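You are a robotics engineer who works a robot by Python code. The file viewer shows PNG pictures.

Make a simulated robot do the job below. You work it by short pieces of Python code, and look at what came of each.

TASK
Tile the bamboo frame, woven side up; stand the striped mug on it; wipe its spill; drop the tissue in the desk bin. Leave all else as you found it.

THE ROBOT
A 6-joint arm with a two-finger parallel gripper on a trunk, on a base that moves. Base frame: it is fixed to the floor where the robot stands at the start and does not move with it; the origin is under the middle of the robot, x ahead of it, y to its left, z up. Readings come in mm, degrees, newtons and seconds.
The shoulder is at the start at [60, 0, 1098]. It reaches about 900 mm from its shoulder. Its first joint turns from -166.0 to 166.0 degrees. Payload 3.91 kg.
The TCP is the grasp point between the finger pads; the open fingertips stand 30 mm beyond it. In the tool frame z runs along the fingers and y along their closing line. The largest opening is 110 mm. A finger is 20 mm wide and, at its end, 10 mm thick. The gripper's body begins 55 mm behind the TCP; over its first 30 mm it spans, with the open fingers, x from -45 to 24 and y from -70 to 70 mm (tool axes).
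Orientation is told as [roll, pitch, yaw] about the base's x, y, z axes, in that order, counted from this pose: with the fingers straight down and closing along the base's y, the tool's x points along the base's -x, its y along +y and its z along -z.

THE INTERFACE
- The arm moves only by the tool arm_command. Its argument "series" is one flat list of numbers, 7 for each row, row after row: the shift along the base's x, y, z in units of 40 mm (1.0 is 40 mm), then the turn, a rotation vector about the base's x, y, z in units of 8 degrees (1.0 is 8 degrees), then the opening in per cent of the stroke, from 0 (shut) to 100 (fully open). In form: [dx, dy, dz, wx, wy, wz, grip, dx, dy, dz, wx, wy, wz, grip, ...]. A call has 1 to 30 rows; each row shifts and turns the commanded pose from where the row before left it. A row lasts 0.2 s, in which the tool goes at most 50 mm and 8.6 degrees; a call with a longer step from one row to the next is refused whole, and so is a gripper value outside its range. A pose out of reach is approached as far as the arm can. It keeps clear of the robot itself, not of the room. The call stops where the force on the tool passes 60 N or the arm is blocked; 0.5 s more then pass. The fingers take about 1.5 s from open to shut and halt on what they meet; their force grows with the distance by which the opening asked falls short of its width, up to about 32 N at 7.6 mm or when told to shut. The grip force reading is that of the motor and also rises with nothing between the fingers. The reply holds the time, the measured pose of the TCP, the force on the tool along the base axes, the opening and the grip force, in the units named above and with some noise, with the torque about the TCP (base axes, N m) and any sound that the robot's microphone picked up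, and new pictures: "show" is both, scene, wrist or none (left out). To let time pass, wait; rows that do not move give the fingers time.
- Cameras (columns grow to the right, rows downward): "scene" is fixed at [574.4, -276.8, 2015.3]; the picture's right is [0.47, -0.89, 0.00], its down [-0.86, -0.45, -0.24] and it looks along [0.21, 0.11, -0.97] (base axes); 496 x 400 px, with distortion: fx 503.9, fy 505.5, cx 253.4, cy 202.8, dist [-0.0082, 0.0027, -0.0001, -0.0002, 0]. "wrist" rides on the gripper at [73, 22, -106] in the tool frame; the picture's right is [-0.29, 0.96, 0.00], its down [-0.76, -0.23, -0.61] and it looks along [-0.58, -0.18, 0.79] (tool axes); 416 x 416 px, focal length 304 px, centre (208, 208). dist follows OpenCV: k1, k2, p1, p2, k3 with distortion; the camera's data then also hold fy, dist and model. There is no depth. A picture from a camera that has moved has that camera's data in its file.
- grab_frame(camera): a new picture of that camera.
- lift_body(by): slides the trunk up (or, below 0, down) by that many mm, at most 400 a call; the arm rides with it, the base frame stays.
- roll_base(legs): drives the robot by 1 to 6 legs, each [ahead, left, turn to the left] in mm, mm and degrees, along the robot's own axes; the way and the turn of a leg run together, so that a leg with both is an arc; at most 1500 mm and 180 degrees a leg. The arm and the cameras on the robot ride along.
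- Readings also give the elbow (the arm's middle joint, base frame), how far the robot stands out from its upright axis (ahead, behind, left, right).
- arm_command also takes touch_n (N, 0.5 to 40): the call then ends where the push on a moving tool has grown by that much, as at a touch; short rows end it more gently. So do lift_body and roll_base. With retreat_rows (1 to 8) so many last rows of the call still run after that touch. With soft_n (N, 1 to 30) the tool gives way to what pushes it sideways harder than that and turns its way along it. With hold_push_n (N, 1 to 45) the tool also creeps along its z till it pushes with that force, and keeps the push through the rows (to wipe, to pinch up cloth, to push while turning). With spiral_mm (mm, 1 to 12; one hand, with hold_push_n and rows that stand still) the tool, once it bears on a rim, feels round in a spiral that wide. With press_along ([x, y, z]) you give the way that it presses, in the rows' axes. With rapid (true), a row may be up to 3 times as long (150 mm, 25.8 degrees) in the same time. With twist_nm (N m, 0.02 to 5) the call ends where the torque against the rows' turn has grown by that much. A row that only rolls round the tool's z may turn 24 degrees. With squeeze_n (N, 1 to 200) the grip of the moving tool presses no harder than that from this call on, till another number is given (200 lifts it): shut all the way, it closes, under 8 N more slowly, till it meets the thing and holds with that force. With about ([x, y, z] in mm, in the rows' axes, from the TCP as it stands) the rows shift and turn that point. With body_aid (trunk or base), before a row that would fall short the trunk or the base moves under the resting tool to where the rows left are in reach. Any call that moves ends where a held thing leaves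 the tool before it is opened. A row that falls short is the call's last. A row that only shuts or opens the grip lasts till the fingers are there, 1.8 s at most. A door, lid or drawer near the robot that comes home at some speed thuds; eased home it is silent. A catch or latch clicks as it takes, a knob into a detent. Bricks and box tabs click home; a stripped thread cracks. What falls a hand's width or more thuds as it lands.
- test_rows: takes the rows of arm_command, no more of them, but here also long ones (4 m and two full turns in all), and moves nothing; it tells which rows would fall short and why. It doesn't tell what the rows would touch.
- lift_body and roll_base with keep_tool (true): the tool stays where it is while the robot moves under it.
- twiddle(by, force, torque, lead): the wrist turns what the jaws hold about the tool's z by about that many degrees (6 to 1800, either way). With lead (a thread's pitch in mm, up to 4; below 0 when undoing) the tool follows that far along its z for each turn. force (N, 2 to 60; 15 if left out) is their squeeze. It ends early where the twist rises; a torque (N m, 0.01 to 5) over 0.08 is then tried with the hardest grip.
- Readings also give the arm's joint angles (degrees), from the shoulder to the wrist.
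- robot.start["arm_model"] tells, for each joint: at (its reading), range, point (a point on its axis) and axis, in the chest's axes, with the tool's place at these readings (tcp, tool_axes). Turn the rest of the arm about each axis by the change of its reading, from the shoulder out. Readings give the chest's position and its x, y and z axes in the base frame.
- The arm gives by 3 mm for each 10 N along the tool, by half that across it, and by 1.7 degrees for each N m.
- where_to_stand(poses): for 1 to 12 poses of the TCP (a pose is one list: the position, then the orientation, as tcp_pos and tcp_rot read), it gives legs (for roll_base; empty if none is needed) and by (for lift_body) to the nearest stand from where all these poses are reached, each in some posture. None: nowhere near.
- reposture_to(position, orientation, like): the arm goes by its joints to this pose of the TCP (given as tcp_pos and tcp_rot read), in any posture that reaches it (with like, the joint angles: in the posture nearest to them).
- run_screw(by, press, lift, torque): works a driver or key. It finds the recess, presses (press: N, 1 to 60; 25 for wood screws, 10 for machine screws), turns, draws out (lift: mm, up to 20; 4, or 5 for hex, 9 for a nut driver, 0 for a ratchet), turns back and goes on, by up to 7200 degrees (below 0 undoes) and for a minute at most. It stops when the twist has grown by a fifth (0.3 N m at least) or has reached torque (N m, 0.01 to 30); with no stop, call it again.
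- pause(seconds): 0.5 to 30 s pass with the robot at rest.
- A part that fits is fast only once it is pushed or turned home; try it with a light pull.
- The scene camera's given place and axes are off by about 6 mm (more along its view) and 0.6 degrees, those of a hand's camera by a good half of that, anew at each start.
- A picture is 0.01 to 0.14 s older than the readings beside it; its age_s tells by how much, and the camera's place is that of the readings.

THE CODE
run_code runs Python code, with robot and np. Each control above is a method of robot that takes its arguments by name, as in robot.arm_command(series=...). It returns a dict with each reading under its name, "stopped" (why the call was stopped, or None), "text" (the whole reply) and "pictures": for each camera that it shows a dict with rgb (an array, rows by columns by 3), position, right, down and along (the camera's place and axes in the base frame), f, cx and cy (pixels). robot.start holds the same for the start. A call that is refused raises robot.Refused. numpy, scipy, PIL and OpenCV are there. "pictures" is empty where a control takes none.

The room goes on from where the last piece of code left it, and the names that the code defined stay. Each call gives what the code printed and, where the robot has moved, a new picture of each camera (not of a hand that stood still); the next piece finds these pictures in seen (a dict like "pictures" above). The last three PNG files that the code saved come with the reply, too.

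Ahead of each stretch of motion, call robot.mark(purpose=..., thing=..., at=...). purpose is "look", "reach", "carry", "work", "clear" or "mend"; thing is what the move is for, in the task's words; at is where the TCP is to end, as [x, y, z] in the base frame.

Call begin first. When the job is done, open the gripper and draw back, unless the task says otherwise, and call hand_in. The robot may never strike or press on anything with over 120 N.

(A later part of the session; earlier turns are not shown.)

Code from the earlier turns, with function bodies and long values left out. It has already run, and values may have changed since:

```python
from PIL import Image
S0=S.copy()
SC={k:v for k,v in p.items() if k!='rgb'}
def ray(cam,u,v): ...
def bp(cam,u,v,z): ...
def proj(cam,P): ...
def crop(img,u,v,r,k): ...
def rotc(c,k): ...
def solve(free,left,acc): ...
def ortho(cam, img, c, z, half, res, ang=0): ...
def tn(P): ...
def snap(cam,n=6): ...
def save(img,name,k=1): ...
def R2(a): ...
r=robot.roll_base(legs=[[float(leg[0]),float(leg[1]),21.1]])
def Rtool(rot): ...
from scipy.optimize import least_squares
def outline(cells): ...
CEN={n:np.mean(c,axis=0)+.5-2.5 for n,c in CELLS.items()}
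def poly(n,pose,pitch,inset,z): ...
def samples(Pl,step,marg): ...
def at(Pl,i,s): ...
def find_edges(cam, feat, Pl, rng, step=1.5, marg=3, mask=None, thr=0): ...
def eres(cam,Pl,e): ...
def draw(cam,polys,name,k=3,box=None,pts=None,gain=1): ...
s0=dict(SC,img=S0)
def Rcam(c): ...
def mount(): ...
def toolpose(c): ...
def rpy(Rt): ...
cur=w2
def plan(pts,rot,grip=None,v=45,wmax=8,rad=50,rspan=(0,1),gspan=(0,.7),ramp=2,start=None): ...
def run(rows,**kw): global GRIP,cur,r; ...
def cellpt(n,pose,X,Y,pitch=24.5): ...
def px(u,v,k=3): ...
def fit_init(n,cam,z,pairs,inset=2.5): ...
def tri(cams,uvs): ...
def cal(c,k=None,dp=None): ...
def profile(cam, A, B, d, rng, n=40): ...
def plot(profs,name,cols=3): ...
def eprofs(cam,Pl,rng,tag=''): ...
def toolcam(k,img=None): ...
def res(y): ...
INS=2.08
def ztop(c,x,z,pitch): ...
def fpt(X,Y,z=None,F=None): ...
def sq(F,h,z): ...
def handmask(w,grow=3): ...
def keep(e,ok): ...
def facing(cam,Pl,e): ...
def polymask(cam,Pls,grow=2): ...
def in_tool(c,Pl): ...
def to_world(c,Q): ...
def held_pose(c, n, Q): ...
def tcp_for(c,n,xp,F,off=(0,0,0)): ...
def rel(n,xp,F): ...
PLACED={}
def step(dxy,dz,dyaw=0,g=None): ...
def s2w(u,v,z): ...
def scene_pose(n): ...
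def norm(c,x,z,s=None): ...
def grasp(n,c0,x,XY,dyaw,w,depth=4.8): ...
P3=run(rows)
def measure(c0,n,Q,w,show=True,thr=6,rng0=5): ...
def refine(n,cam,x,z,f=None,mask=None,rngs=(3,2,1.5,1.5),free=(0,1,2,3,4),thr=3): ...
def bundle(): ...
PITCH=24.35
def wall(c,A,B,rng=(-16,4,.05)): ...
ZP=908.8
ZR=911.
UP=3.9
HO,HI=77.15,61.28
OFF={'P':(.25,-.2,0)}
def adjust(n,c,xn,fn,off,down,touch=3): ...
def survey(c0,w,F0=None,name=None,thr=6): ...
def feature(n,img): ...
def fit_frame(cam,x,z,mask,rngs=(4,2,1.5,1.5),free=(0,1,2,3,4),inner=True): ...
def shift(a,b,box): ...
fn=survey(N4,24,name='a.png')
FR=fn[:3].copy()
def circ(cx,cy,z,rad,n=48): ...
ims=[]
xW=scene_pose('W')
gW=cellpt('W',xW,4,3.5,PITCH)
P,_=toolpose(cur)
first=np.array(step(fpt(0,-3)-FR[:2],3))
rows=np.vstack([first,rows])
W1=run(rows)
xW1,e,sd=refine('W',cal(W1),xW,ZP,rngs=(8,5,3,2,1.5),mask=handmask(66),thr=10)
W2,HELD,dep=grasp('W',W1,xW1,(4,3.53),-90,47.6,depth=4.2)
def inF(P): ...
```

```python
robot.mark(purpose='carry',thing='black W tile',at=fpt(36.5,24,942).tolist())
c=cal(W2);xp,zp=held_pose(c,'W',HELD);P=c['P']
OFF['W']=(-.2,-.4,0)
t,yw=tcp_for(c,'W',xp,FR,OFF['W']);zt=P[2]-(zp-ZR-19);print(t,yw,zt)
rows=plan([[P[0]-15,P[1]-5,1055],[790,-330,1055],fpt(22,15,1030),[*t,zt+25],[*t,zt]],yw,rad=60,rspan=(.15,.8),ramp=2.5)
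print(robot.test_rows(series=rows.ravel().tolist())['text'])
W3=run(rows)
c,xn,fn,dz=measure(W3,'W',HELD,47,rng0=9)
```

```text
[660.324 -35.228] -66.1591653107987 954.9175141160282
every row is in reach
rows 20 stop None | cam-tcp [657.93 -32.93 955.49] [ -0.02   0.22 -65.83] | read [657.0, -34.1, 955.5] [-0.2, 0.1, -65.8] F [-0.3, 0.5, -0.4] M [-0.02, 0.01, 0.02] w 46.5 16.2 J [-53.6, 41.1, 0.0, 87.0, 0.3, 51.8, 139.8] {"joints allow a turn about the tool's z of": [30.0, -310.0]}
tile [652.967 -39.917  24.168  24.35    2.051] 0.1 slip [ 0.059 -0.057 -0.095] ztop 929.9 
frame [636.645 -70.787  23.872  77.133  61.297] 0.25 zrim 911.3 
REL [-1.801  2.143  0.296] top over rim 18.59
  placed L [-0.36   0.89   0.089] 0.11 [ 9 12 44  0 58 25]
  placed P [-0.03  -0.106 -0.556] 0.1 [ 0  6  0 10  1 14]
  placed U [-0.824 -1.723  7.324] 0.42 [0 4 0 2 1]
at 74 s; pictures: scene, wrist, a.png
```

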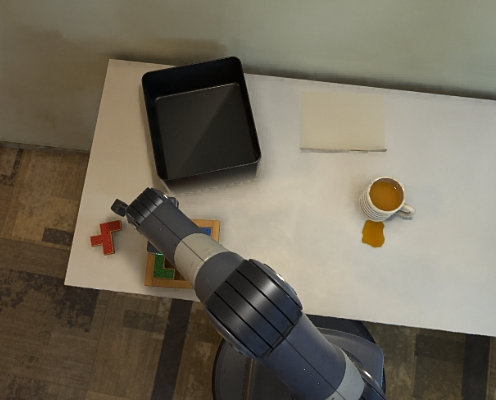

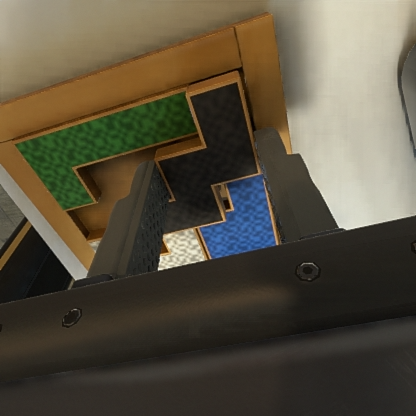

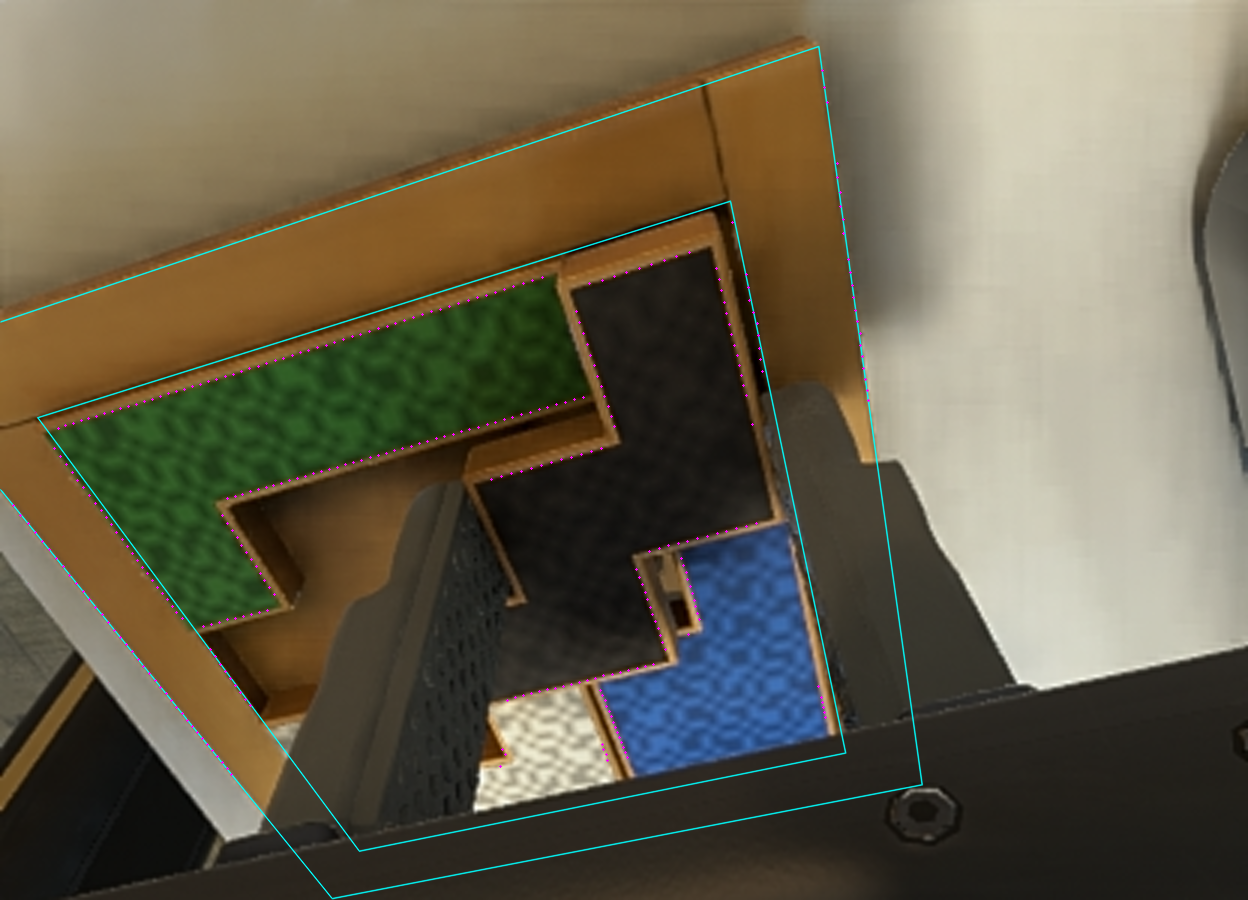

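```python
def measure2(c0,n,Q,w,refs=('L',),**kw):
    c,xn,fn,dz=measure(c0,n,Q,w,rng0=9,**kw);ed=c0['ed'];zn=None
    xp,zp=held_pose(c,n,Q);x1,_,_=refine(n,c,np.r_[xp,PITCH,INS],zp,mask=handmask(w),thr=6,rngs=(2,1.5,1.2));_,zn=norm(c,x1,zp)
    def rr(y):
        out=[eres(c,sq(y,HO,y[3]),ed['eo'])*.5,eres(c,sq(y,HI,y[3]),ed['ei'])*.5]
        for k in refs:
            v=PLACED[k];out.append(eres(c,poly(k,np.r_[fpt(*(CEN[k]*PITCH+v[:2]),F=y),y[2]+v[2]],PITCH,2.05,y[3]+UP),ed['pl'][k]))
        return np.concatenate(out)
    o=least_squares(rr,np.r_[fn[:3],zn-dz],loss='soft_l1',f_scale=.2);f2=np.r_[o.x[:3],HO,HI]
    print('JOINT',o.x,'REL',rel(n,xn,f2),'top over rim',round(zn-o.x[3],2),np.std(o.fun).round(2))
    return c,xn,f2,zn-o.x[3]
c,xn,fn,dz=measure2(W3,'W',HELD,47,show=False)
goal=np.array(OFF['W']);now=rel('W',xn,fn)
W4=adjust('W',c,xn,fn,goal+.2*(now-goal),dz-15.5)
c,xn,fn,dz=measure2(W4,'W',HELD,47)
```

```text
tile [652.967 -39.917  24.168  24.35    2.051] 0.1 slip [ 0.059 -0.057 -0.095] ztop 929.9 
frame [636.645 -70.787  23.872  77.133  61.297] 0.25 zrim 911.3 
REL [-1.801  2.143  0.296] top over rim 18.59
  placed L [-0.36   0.89   0.089] 0.11 [ 9 12 44  0 58 25]
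  placed P [-0.03  -0.106 -0.556] 0.1 [ 0  6  0 10  1 14]
  placed U [-0.824 -1.723  7.324] 0.42 [0 4 0 2 1]
JOINT [636.47  -70.298  23.965 911.385] REL [-1.804  1.58   0.202] top over rim 18.52 0.12
corr [ 1.836 -0.94 ] -0.16194336282921995
rows 3 stop None | cam-tcp [661.48 -34.25 950.92] [ -0.13   0.07 -66.35] | read [659.7, -34.0, 952.2] [-0.2, 0.1, -66.2] F [-0.1, -0.5, -0.3] M [0.01, 0.0, 0.02] w 46.5 15.3 J [-53.2, 41.6, 0.0, 87.0, 0.2, 51.5, 139.9] {"joints allow a turn about the tool's z of": [30.0, -310.0]}
tile [656.446 -41.162  23.685  24.35    2.068] 0.08 slip [ 0.066 -0.065 -0.057] ztop 925.5 
frame [637.127 -71.069  23.811  77.075  61.355] 0.15 zrim 910.1 
REL [ 0.529  0.081 -0.126] top over rim 15.47
  placed L [-0.319  0.518  0.13 ] 0.11 [ 9 12 44  9 58 25]
  placed P [-0.13  -0.697 -0.523] 0.08 [ 0 31  0 10  0 14]
  placed U [-0.239 -0.451 -0.631] 0.1 [ 0 12]
JOINT [637.068 -70.967  23.926 910.035] REL [ 0.58  -0.095 -0.24 ] top over rim 15.51 0.11
at 75 s; pictures: scene, wrist, a.png
```

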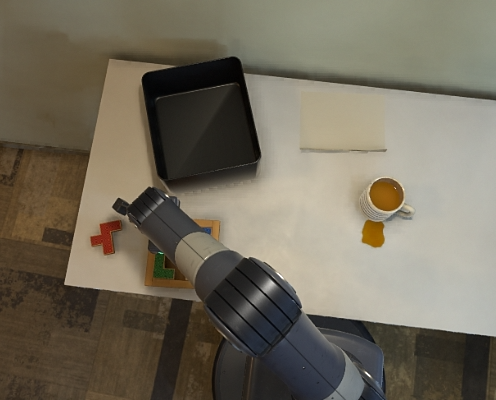

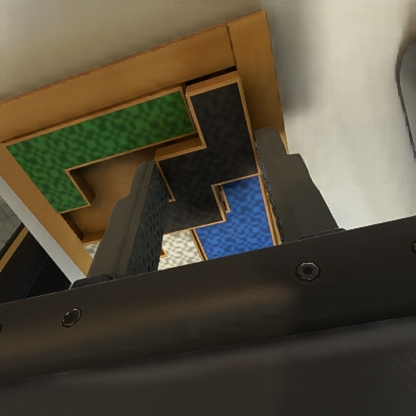

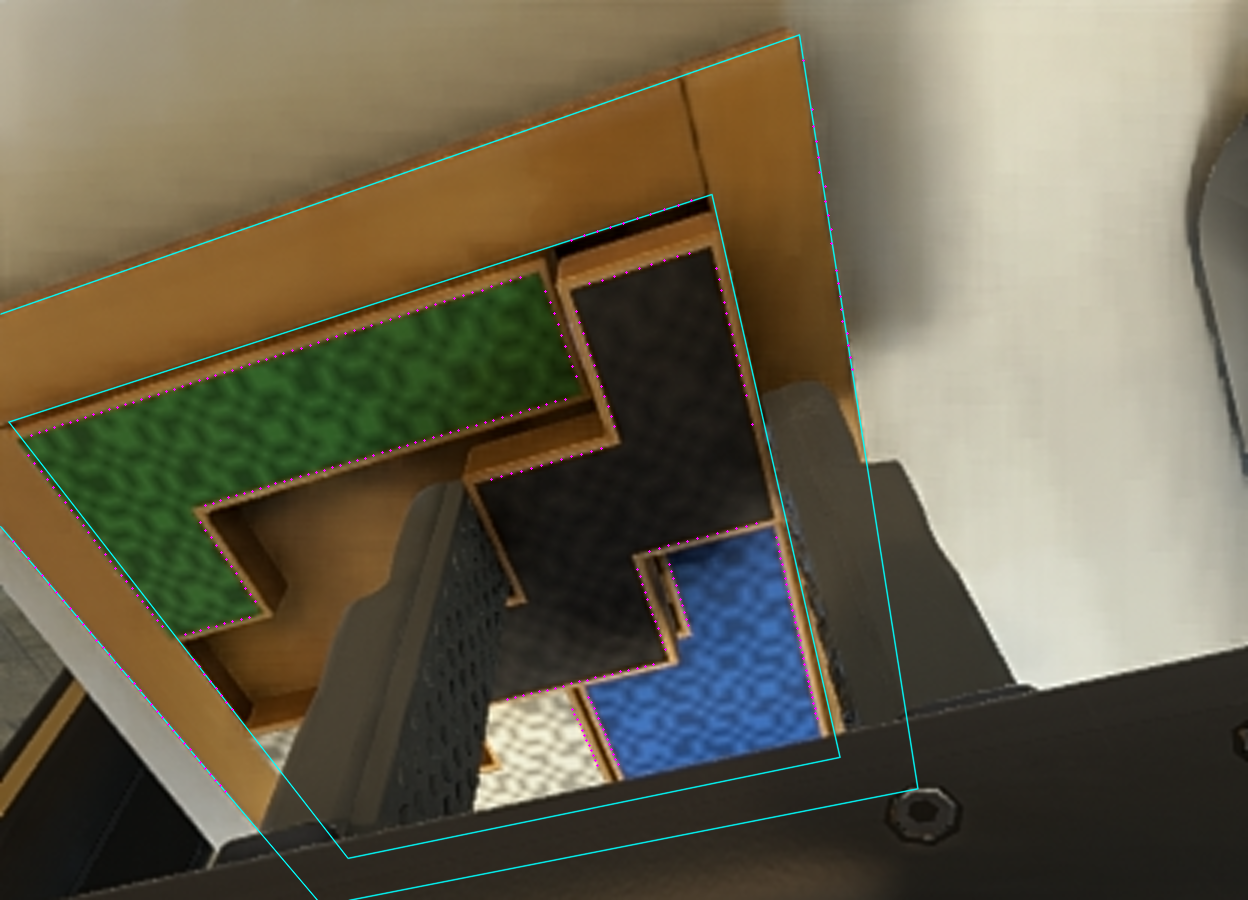

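```python
W5=adjust('W',c,xn,fn,(-.2,-.4,-.1),dz-11.5)
c,xn,fn,dz=measure2(W5,'W',HELD,47);q=rel('W',xn,fn)
if not r['stopped'] and q[0]<.7 and q[1]<.7:
    W6=adjust('W',c,xn,fn,(-.1,-.45,-.1),dz-7.6)
    c,xn,fn,dz=measure2(W6,'W',HELD,47)
```

```text
corr [-0.607 -0.583] 0.14021021427879532
rows 4 stop None | cam-tcp [660.08 -34.26 946.58] [ -0.15   0.18 -66.26] | read [658.6, -34.1, 948.8] [-0.2, 0.1, -66.2] F [0.1, -0.2, -0.5] M [-0.02, 0.0, 0.0] w 46.5 15.4 J [-53.3, 41.9, 0.0, 87.2, 0.2, 50.9, 140.0] {"joints allow a turn about the tool's z of": [30.0, -310.0]}
tile [655.036 -41.2    23.769  24.35    2.058] 0.1 slip [ 0.069 -0.049 -0.064] ztop 921.1 
frame [637.011 -70.389  23.912  77.13   61.3  ] 0.22 zrim 909.8 
REL [-0.91  -0.102 -0.142] top over rim 11.26
  placed L [-0.399  0.437  0.134] 0.13 [ 9 12 44  0 58 25]
  placed P [ 0.016 -0.699 -0.547] 0.1 [ 0  7  0 11  0 13]
  placed U [-1.506 -0.364 -0.819] 0.05 [0 0 0 2]
JOINT [637.042 -70.271  24.047 909.944] REL [-0.941 -0.264 -0.278] top over rim 11.14 0.13
corr [0.823 0.189] 0.17750811193022287
rows 3 stop None | cam-tcp [661.   -35.29 943.74] [ -0.11   0.04 -65.84] | read [659.4, -35.8, 944.2] [-0.3, 0.0, -65.9] F [0.2, 0.5, -0.7] M [0.02, 0.01, 0.01] w 46.5 15.5 J [-53.3, 42.3, 0.0, 87.3, 0.2, 50.5, 139.5] {"joints allow a turn about the tool's z of": [30.0, -310.0]}
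tile [656.037 -42.271  24.184  24.35    2.061] 0.08 slip [ 0.066 -0.056 -0.067] ztop 918.3 
frame [637.05  -71.834  23.844  77.052  61.378] 0.25 zrim 909.7 
REL [ 0.097 -0.116  0.341] top over rim 8.63
  placed L [-0.305  0.731  0.104] 0.12 [ 9 12 32  9 58 24]
  placed P [-0.1   -0.698 -0.557] 0.07 [ 0 26  0 12  0 14]
  placed U [-0.268 -0.45  -0.994] 0.11 [ 0 13]
JOINT [636.908 -71.541  23.946 909.672] REL [ 0.143 -0.494  0.238] top over rim 8.66 0.13
at 77 s; pictures: scene, wrist, a.png
```

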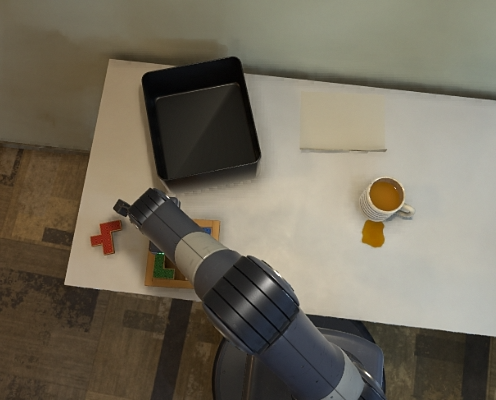

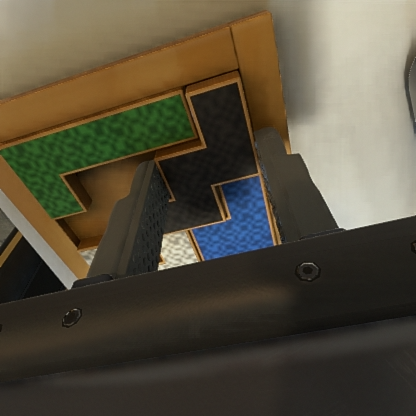

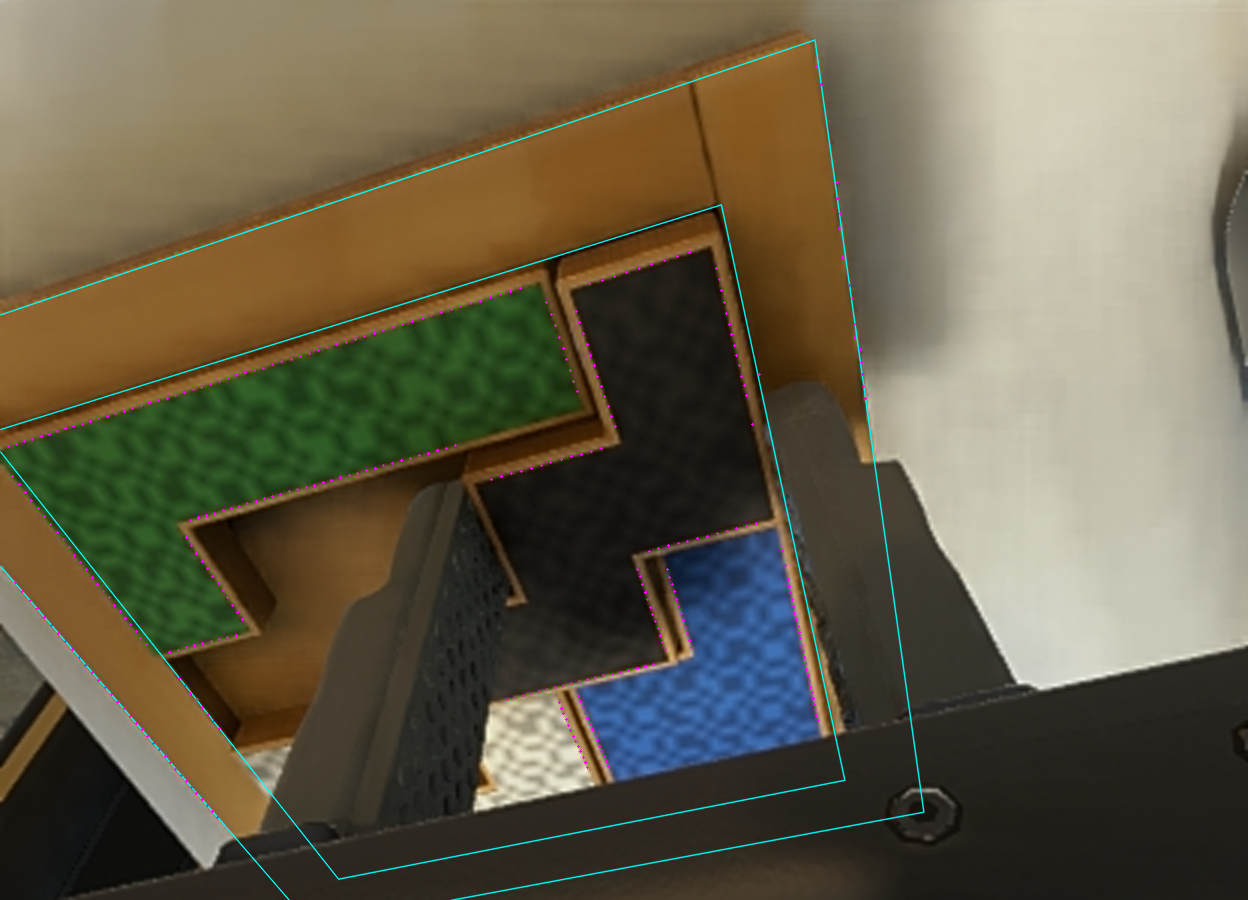

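```python
FR=np.array([636.9,-70.8,23.95])
P,_=toolpose(cur)
robot.mark(purpose='clear',thing='black W tile',at=[P[0],P[1],965])
W7=run([step((0,0),-1.2,-.15),step((0,0),0,0,48.5)])
PLACED['W']=np.array([.1,-.5,.1]);fn=survey(W7,53,name='b.png')
cc=cal(W7);x,e,sd=refine('W',cc,np.r_[fpt(*(CEN['W']*PITCH),F=fn),fn[2],PITCH,INS],914,mask=handmask(53),thr=6,rngs=(4,2,1.2))
h=norm(cc,x,914)[1]-cc['P'][2]+30;print('W top above tips now',h)
assert h<3.2
xr=scene_pose('F');xr[:2]+=[2,0];gF=cellpt('F',xr,1.5,2.5,PITCH);print(xr,gF,inF(gF))
robot.mark(purpose='reach',thing='red F tile',at=[*gF,935])
rows=plan([[P[0],P[1],995],[*gF,995],[*gF,958]],xr[2],grip=84,rad=40,v=32,rspan=(.25,.9),gspan=(.15,.6))
print(robot.test_rows(series=rows.ravel().tolist())['text'])
F1=run(rows)
xF1,e,sd=refine('F',cal(F1),xr,ZP,rngs=(9,6,4,3,2,1.5),mask=handmask(92),thr=10);print(xF1,sd)
draw(cal(F1),[poly('F',xF1,xF1[3],xF1[4],ZP)],'a.png',3,(0,0,416,300),pts=e['q']);
```

```text
rows 2 stop None | cam-tcp [660.77 -34.63 942.48] [ -0.33   0.   -65.83] | read [660.0, -34.5, 944.2] [-0.3, -0.1, -65.8] F [0.4, -0.1, -0.4] M [0.0, -0.02, 0.01] w 53.6 0.0 J [-53.3, 42.4, 0.0, 87.2, 0.2, 50.5, 139.5] {"joints allow a turn about the tool's z of": [30.0, -310.0]}
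frame [636.368 -70.607  23.822  77.088  61.342] 0.13 910.31 tips over rim 2.17
  placed L [-0.281  0.339  0.185] 0.13 [ 9 12 44  9 57 23] top over rim 4.0
  placed P [-0.058 -0.372 -0.504] 0.12 [ 0 28  9 12 12 13] top over rim 3.5
  placed U [-0.178 -0.467 -1.136] 0.38 [ 0 12  2  1] top over rim 3.9
  placed W [ 0.359 -0.156  0.395] 0.15 [21 12 12 25  9 12 12 12  1] top over rim 3.3
W top above tips now 1.0770512257463452
[588.17   95.35  -50.802  24.35    2.08 ] [584.396  92.272] [ 18.213 170.345]
every row is in reach
rows 9 stop None | cam-tcp [584.24  92.04 959.81] [  0.03  -0.29 -51.07] | read [583.9, 91.7, 960.0] [-0.1, -0.4, -51.0] F [0.5, 0.0, -0.2] M [0.0, 0.0, -0.01] w 92.1 0.1 J [-64.2, 54.9, 0.0, 59.5, -0.2, 65.7, 135.8] {"joints allow a turn about the tool's z of": [30.0, -300.0]}
[589.708  97.864 -50.697  24.391   2.038] 0.0980608487773013
at 80 s; pictures: scene, wrist, b.png, a.png
```

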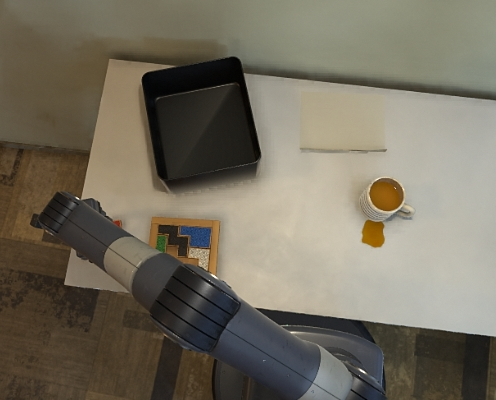

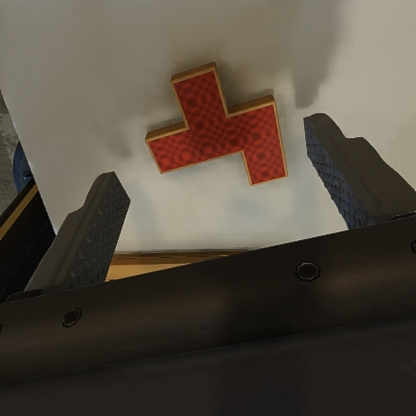

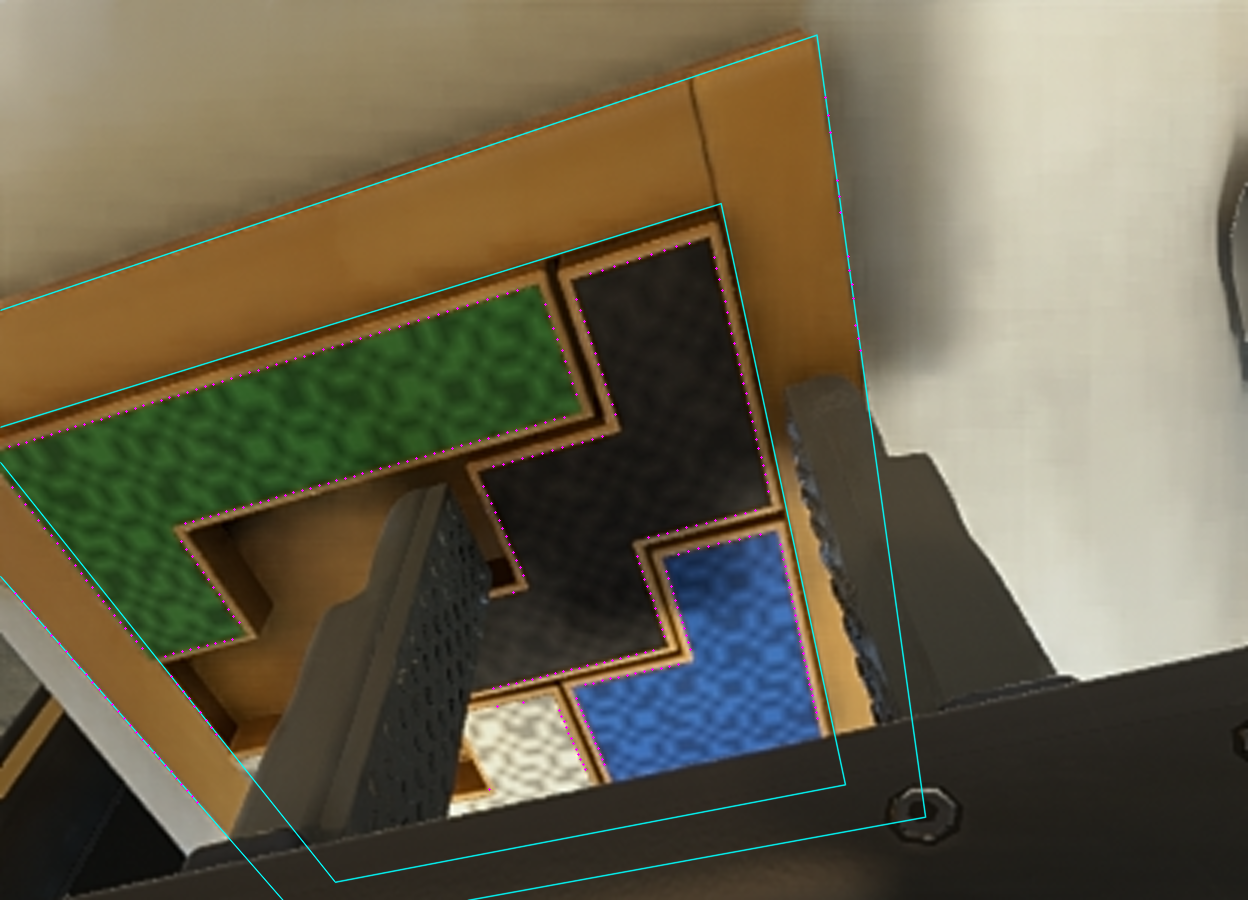

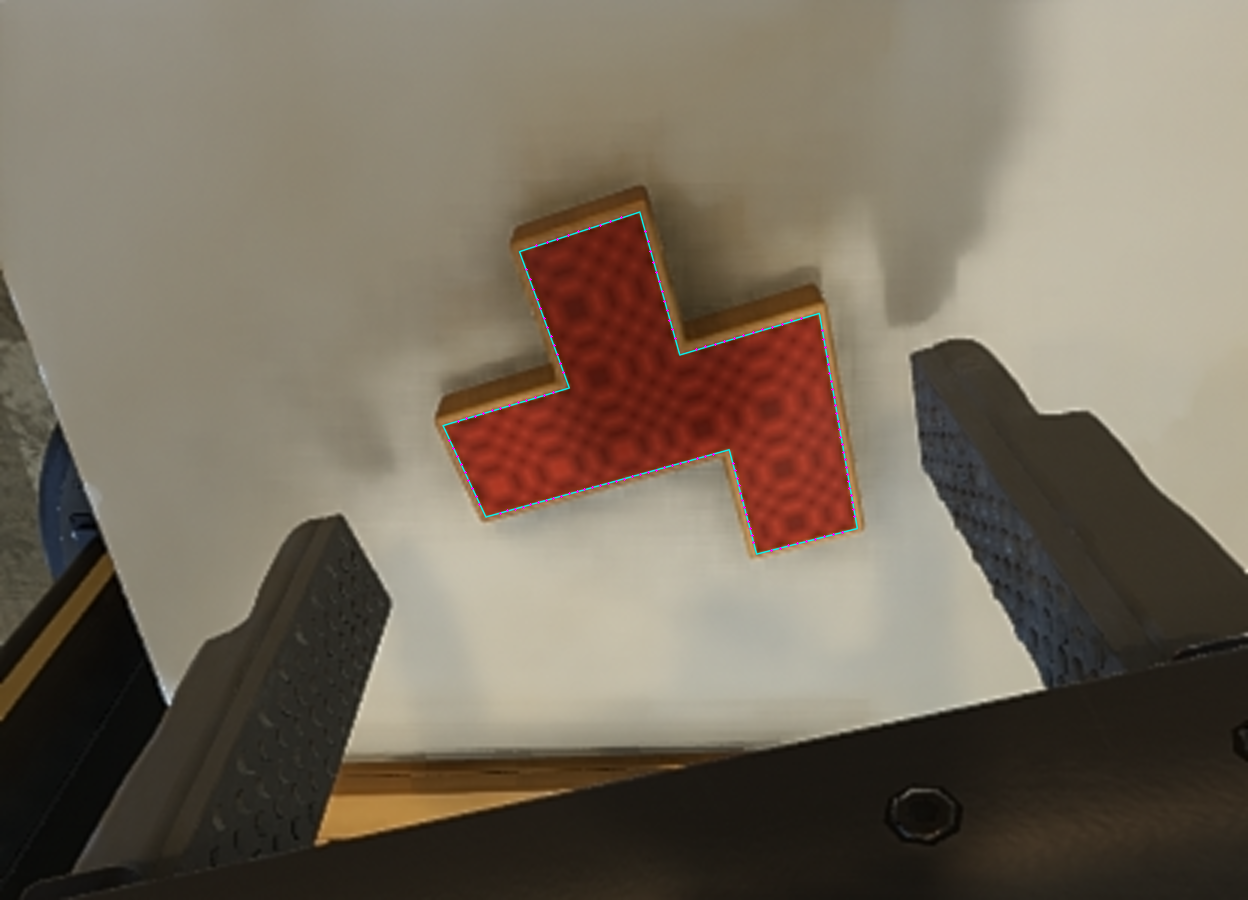

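```python
PLACED['W']=np.array([.35,-.3,.3])
F2,HELD,dep=grasp('F',F1,xF1,(1.5,2.5),0,72,depth=3.4)
assert 69<r['width']<74 and 2.4<dep<5.5
robot.mark(purpose='carry',thing='red F tile',at=fpt(-24.4,0,946).tolist())
c=cal(F2);xp,zp=held_pose(c,'F',HELD);P=c['P']
t,yw=tcp_for(c,'F',xp,FR,(0,.1,0));zt=P[2]-(zp-ZR-19);print(t,yw,zt)
F3=run(plan([[P[0],P[1],990],[*t,990],[*t,zt]],yw,rad=40,v=35,rspan=(.1,.9)))
c,xn,fn,dz=measure2(F3,'F',HELD,71.5)
```

```text
top 909.0586981916333 grasp [585.88   94.887]
rows 6 stop None | cam-tcp [586.89  95.27 935.26] [  0.     0.31 -50.5 ] | read [585.9, 95.1, 935.4] [0.0, 0.1, -50.5] F [-0.3, -0.5, 1.3] M [0.05, -0.04, 0.0] w 70.8 12.5 J [-64.0, 57.3, 0.0, 59.6, 0.2, 62.8, 134.9] {'mean force': [-0.5, -0.41, 2.05], "joints allow a turn about the tool's z of": [30.0, -300.0]}
[591.115  97.655 -50.437  24.35    1.987] 0.4555214195875534 top above tips 4.515801505737272
[613.788 -80.858] 23.890264911752567 955.4841984942627
rows 14 stop None | cam-tcp [613.2  -80.84 953.28] [-0.16  0.03 23.88] | read [612.6, -79.1, 953.4] [-0.1, 0.0, 24.0] F [0.2, -0.8, -0.9] M [0.01, 0.0, 0.02] w 70.8 12.1 J [-58.0, 35.1, 0.0, 98.6, -0.1, 46.2, 54.6] {"joints allow a turn about the tool's z of": [110.0, -220.0]}
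tile [612.137 -76.144  23.945  24.35    2.008] 0.12 slip [-0.056 -0.012  0.005] ztop 927.8 
frame [636.995 -71.154  24.132  77.08   61.35 ] 0.08 zrim 911.0 
REL [-0.375  0.739 -0.187] top over rim 16.77
  placed L [-0.117  0.855  0.087] 0.16 [ 9 12 11  1 20 25]
  placed P [ 0.018 -0.278 -0.298] 0.07 [13  0  2 12 12 22]
  placed U [ 0.235 -0.08  -0.775] 0.39 [18 21  6  0  1  6  0 25]
  placed W [0.186 0.227 0.345] 0.12 [22 12  5  0  0  5  7  0  9]
JOINT [637.011 -70.748  24.239 911.016] REL [-0.546  0.421 -0.294] top over rim 16.76 0.28
at 86 s; pictures: scene, wrist, g.png, a.png
```

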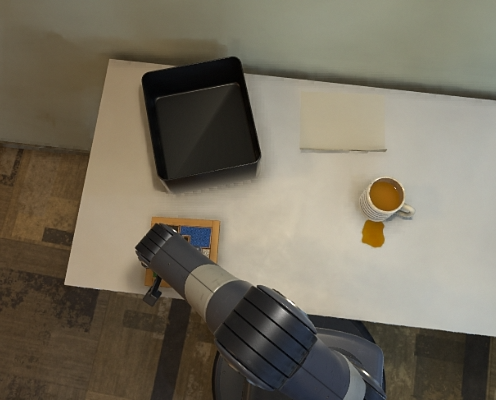

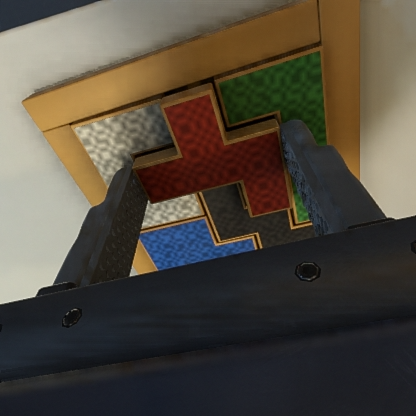

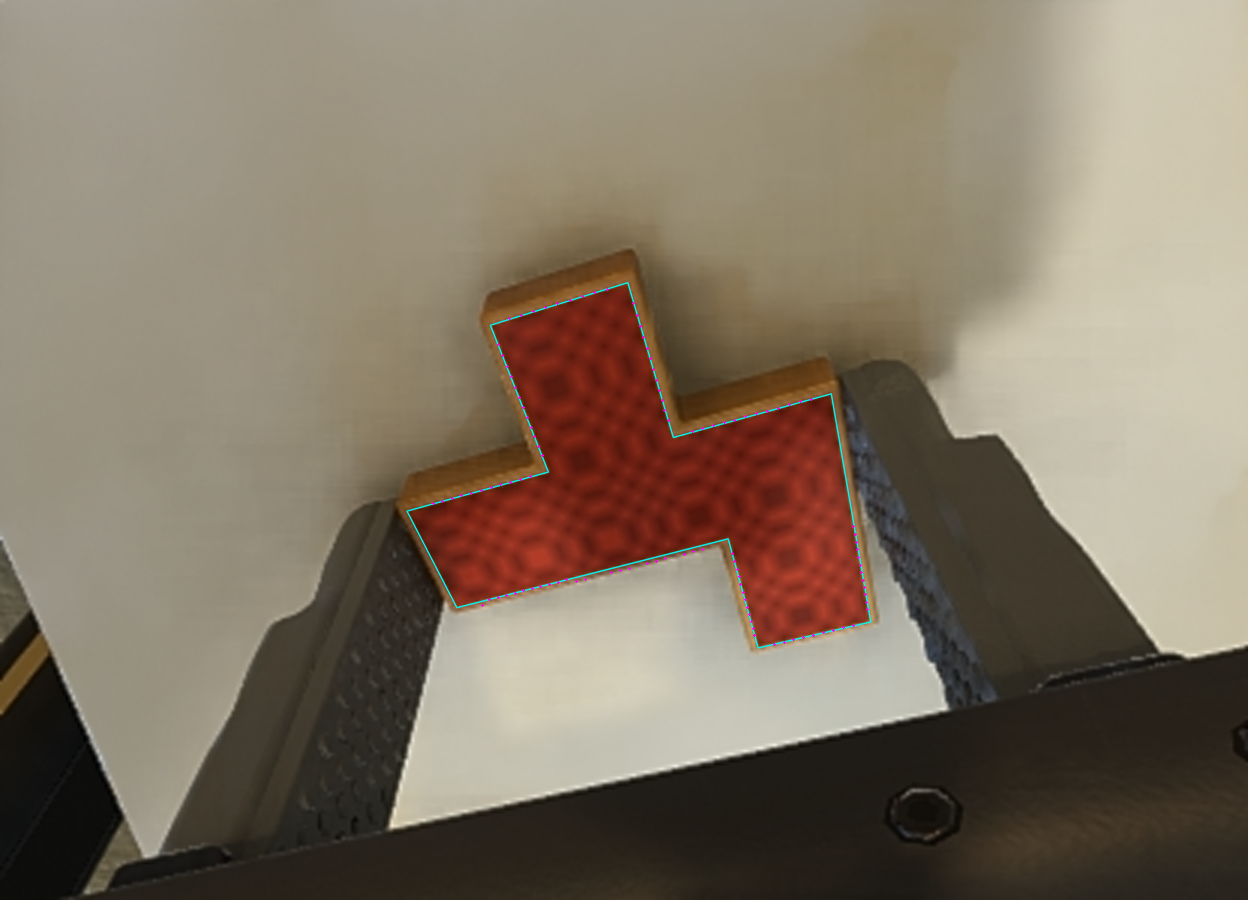

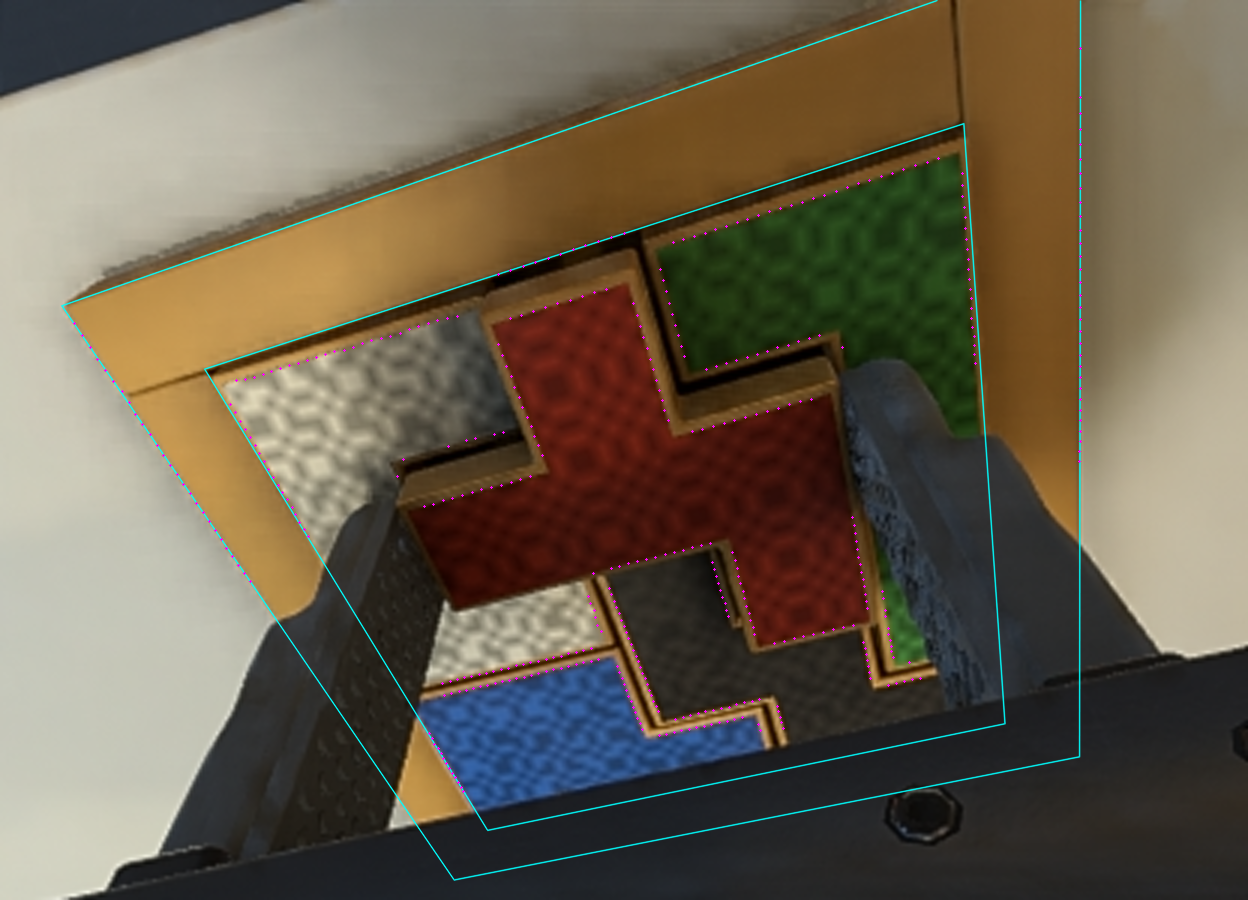

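```python
OFF['F']=(0,.3,-.15)
F4=adjust('F',c,xn,fn,OFF['F'],dz-11.5)
c,xn,fn,dz=measure2(F4,'F',HELD,71.5)
```

```text
corr [0.56  0.116] 0.14414238545577973
rows 5 stop None | cam-tcp [612.24 -81.43 948.29] [-0.02  0.05 23.95] | read [612.2, -82.2, 949.8] [-0.1, -0.1, 24.0] F [0.7, -1.0, -0.7] M [0.0, 0.0, -0.03] w 70.8 12.0 J [-58.0, 35.6, 0.0, 98.9, -0.1, 45.5, 54.7] {"joints allow a turn about the tool's z of": [110.0, -220.0]}
tile [611.131 -76.688  23.995  24.35    2.011] 0.12 slip [-0.042 -0.004 -0.018] ztop 922.8 
frame [635.962 -71.18   23.797  77.08   61.35 ] 0.11 zrim 910.3 
REL [-0.593  0.109  0.198] top over rim 12.53
  placed L [-0.052  0.819  0.125] 0.12 [ 9  0 13  1 19 25]
  placed P [ 0.194 -0.223 -0.301] 0.06 [11  0  0 12 12 23]
  placed U [ 0.082 -0.036 -0.362] 0.44 [17 14  8  0  0  0  0 25]
  placed W [0.436 0.201 0.372] 0.08 [24 12  2  0  0  4 10  0 11]
JOINT [636.089 -70.696  23.969 910.347] REL [-0.89  -0.206  0.026] top over rim 12.48 0.23
at 88 s; pictures: scene, wrist, a.png
```

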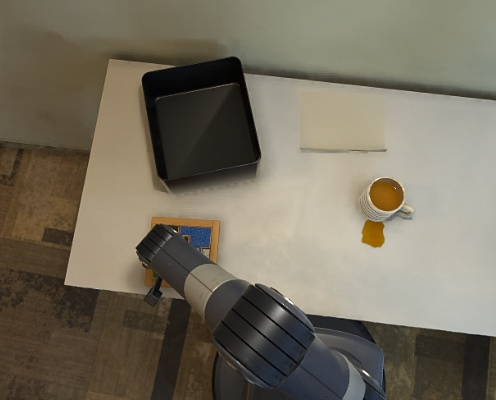

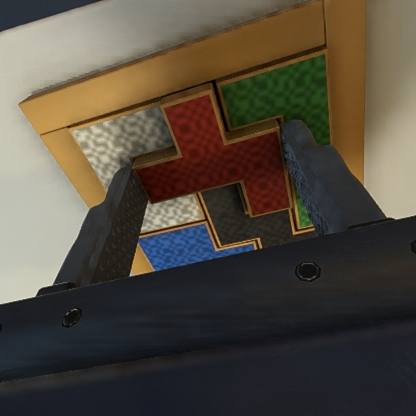

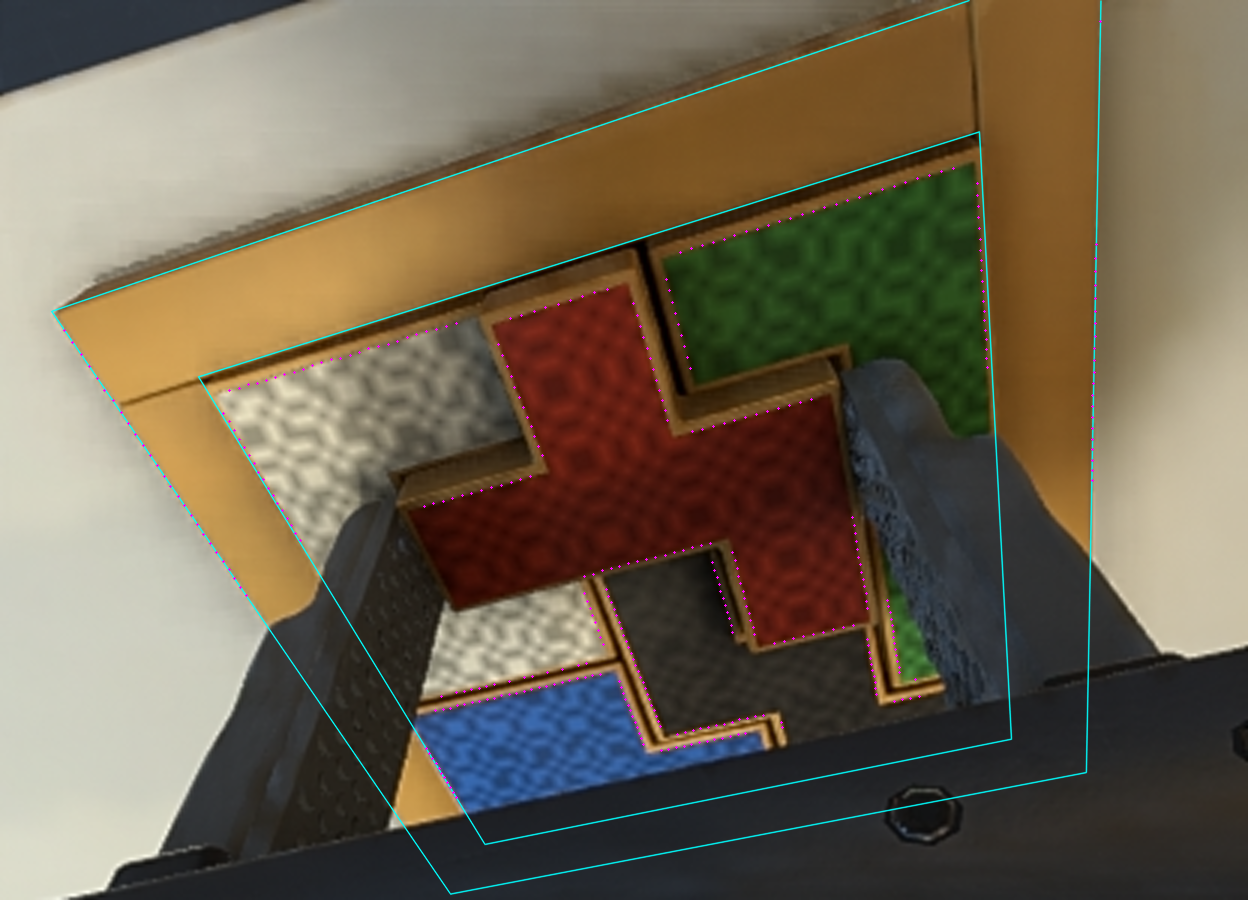

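```python
F5=adjust('F',c,xn,fn,(-.1,.2,-.05),dz-10.0)
c,xn,fn,dz=measure2(F5,'F',HELD,71.5)
```

```text
corr [0.551 0.691] -0.07628758085709819
rows 3 stop None | cam-tcp [612.33 -80.72 946.25] [ 0.01 -0.08 24.  ] | read [613.2, -80.3, 946.2] [-0.1, 0.0, 24.0] F [0.1, -0.1, 0.0] M [0.0, 0.01, -0.02] w 70.8 12.5 J [-58.0, 36.1, 0.0, 98.8, -0.1, 45.2, 54.6] {"joints allow a turn about the tool's z of": [110.0, -220.0]}
tile [611.17  -75.96   24.003  24.35    2.02 ] 0.13 slip [-0.039 -0.006 -0.056] ztop 921.0 
frame [635.992 -71.217  23.911  77.08   61.35 ] 0.13 zrim 910.4 
REL [-0.264  0.855  0.092] top over rim 10.52
  placed L [-0.233  0.759  0.   ] 0.12 [ 9  0 14  2 18 25]
  placed P [ 0.288 -0.424 -0.443] 0.06 [ 9  0  0  0 12 22]
  placed U [-0.093 -0.006 -0.153] 0.34 [18  2  9  0  0  0  3 25]
  placed W [0.692 0.072 0.245] 0.07 [25 12  1  0  0  0 11  0 12]
JOINT [635.918 -70.924  23.977 910.464] REL [-0.309  0.586  0.026] top over rim 10.49 0.23
at 88 s; pictures: scene, wrist, a.png
```

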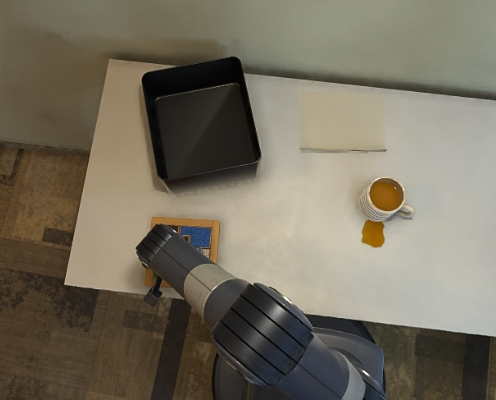

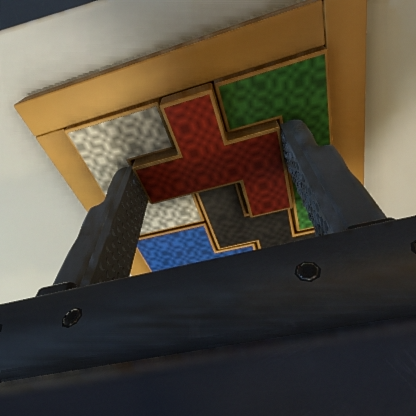

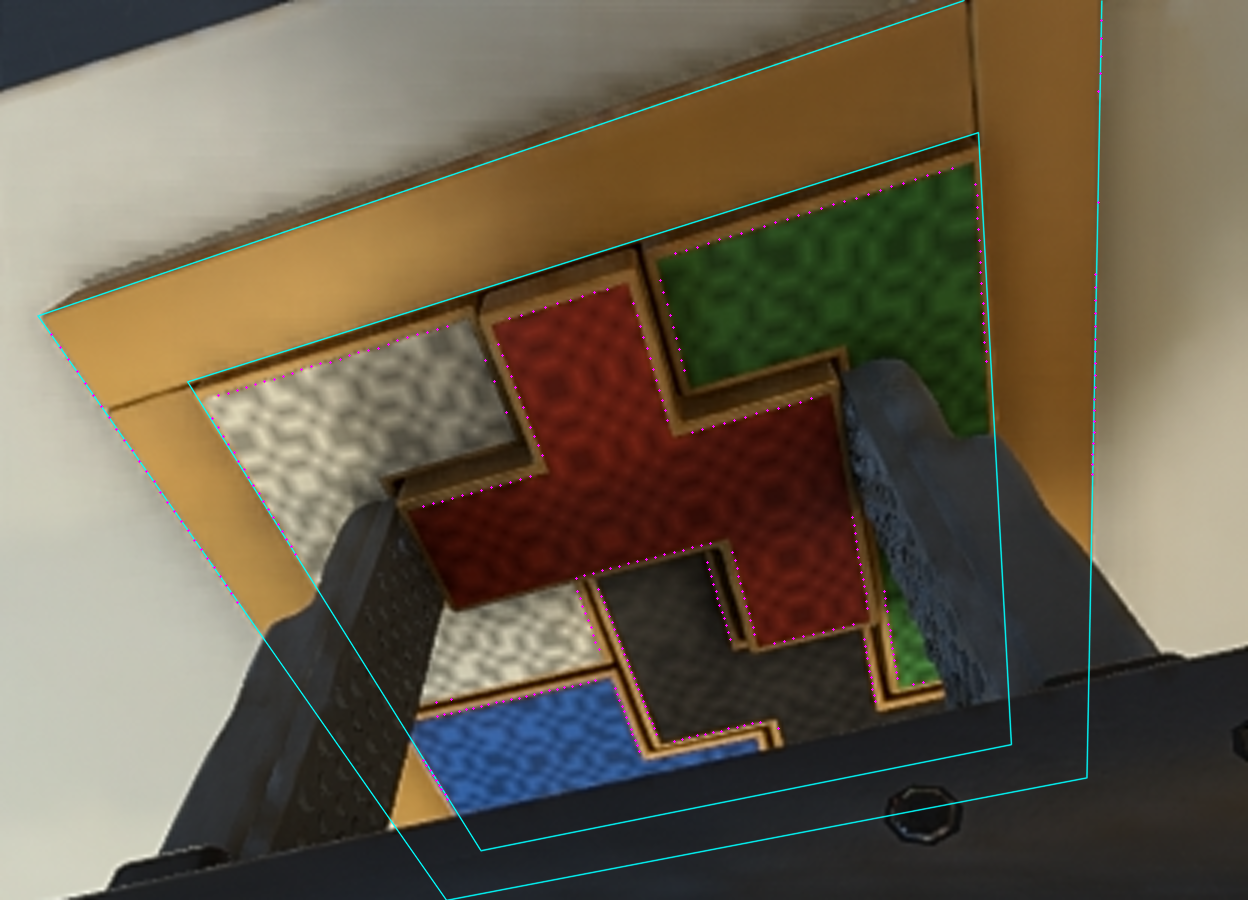

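```python
P,_=toolpose(cur)
robot.mark(purpose='clear',thing='red F tile',at=[P[0],P[1],965])
F6=run([step(fpt(.25,0)-FR[:2],-.7),step((0,0),0,0,69.5)])
PLACED['F']=np.array([0,.6,0]);fn=survey(F6,76.5,name='a.png')
```

```text
rows 2 stop None | cam-tcp [612.72 -80.67 945.83] [-0.01 -0.06 23.99] | read [613.6, -80.4, 945.9] [-0.1, 0.0, 24.0] F [0.8, -0.1, 0.0] M [-0.03, 0.02, 0.02] w 76.8 0.1 J [-57.9, 36.1, 0.0, 98.7, -0.1, 45.2, 54.6] {"joints allow a turn about the tool's z of": [110.0, -220.0]}
frame [634.598 -68.772  23.537  77.08   61.35 ] 0.12 910.71 tips over rim 5.13
  placed L [-0.162  0.496  0.013] 0.16 [ 9 12 17  2 19 25] top over rim 3.1
  placed P [ 0.286 -0.419 -0.44 ] 0.07 [14  0  0  0 12 25] top over rim 3.9
  placed U [-0.139  0.162 -0.279] 0.24 [15  0  9 12 11  8  9 25] top over rim 4.1
  placed W [0.683 0.108 0.289] 0.07 [25 12  1  0  0  0 12 12 12  9] top over rim 3.8
  placed F [-0.156  0.465  0.188] 0.09 [12 12  9 28 12  9 24 12 12  9] top over rim 3.7
at 89 s; pictures: scene, wrist, a.png
```

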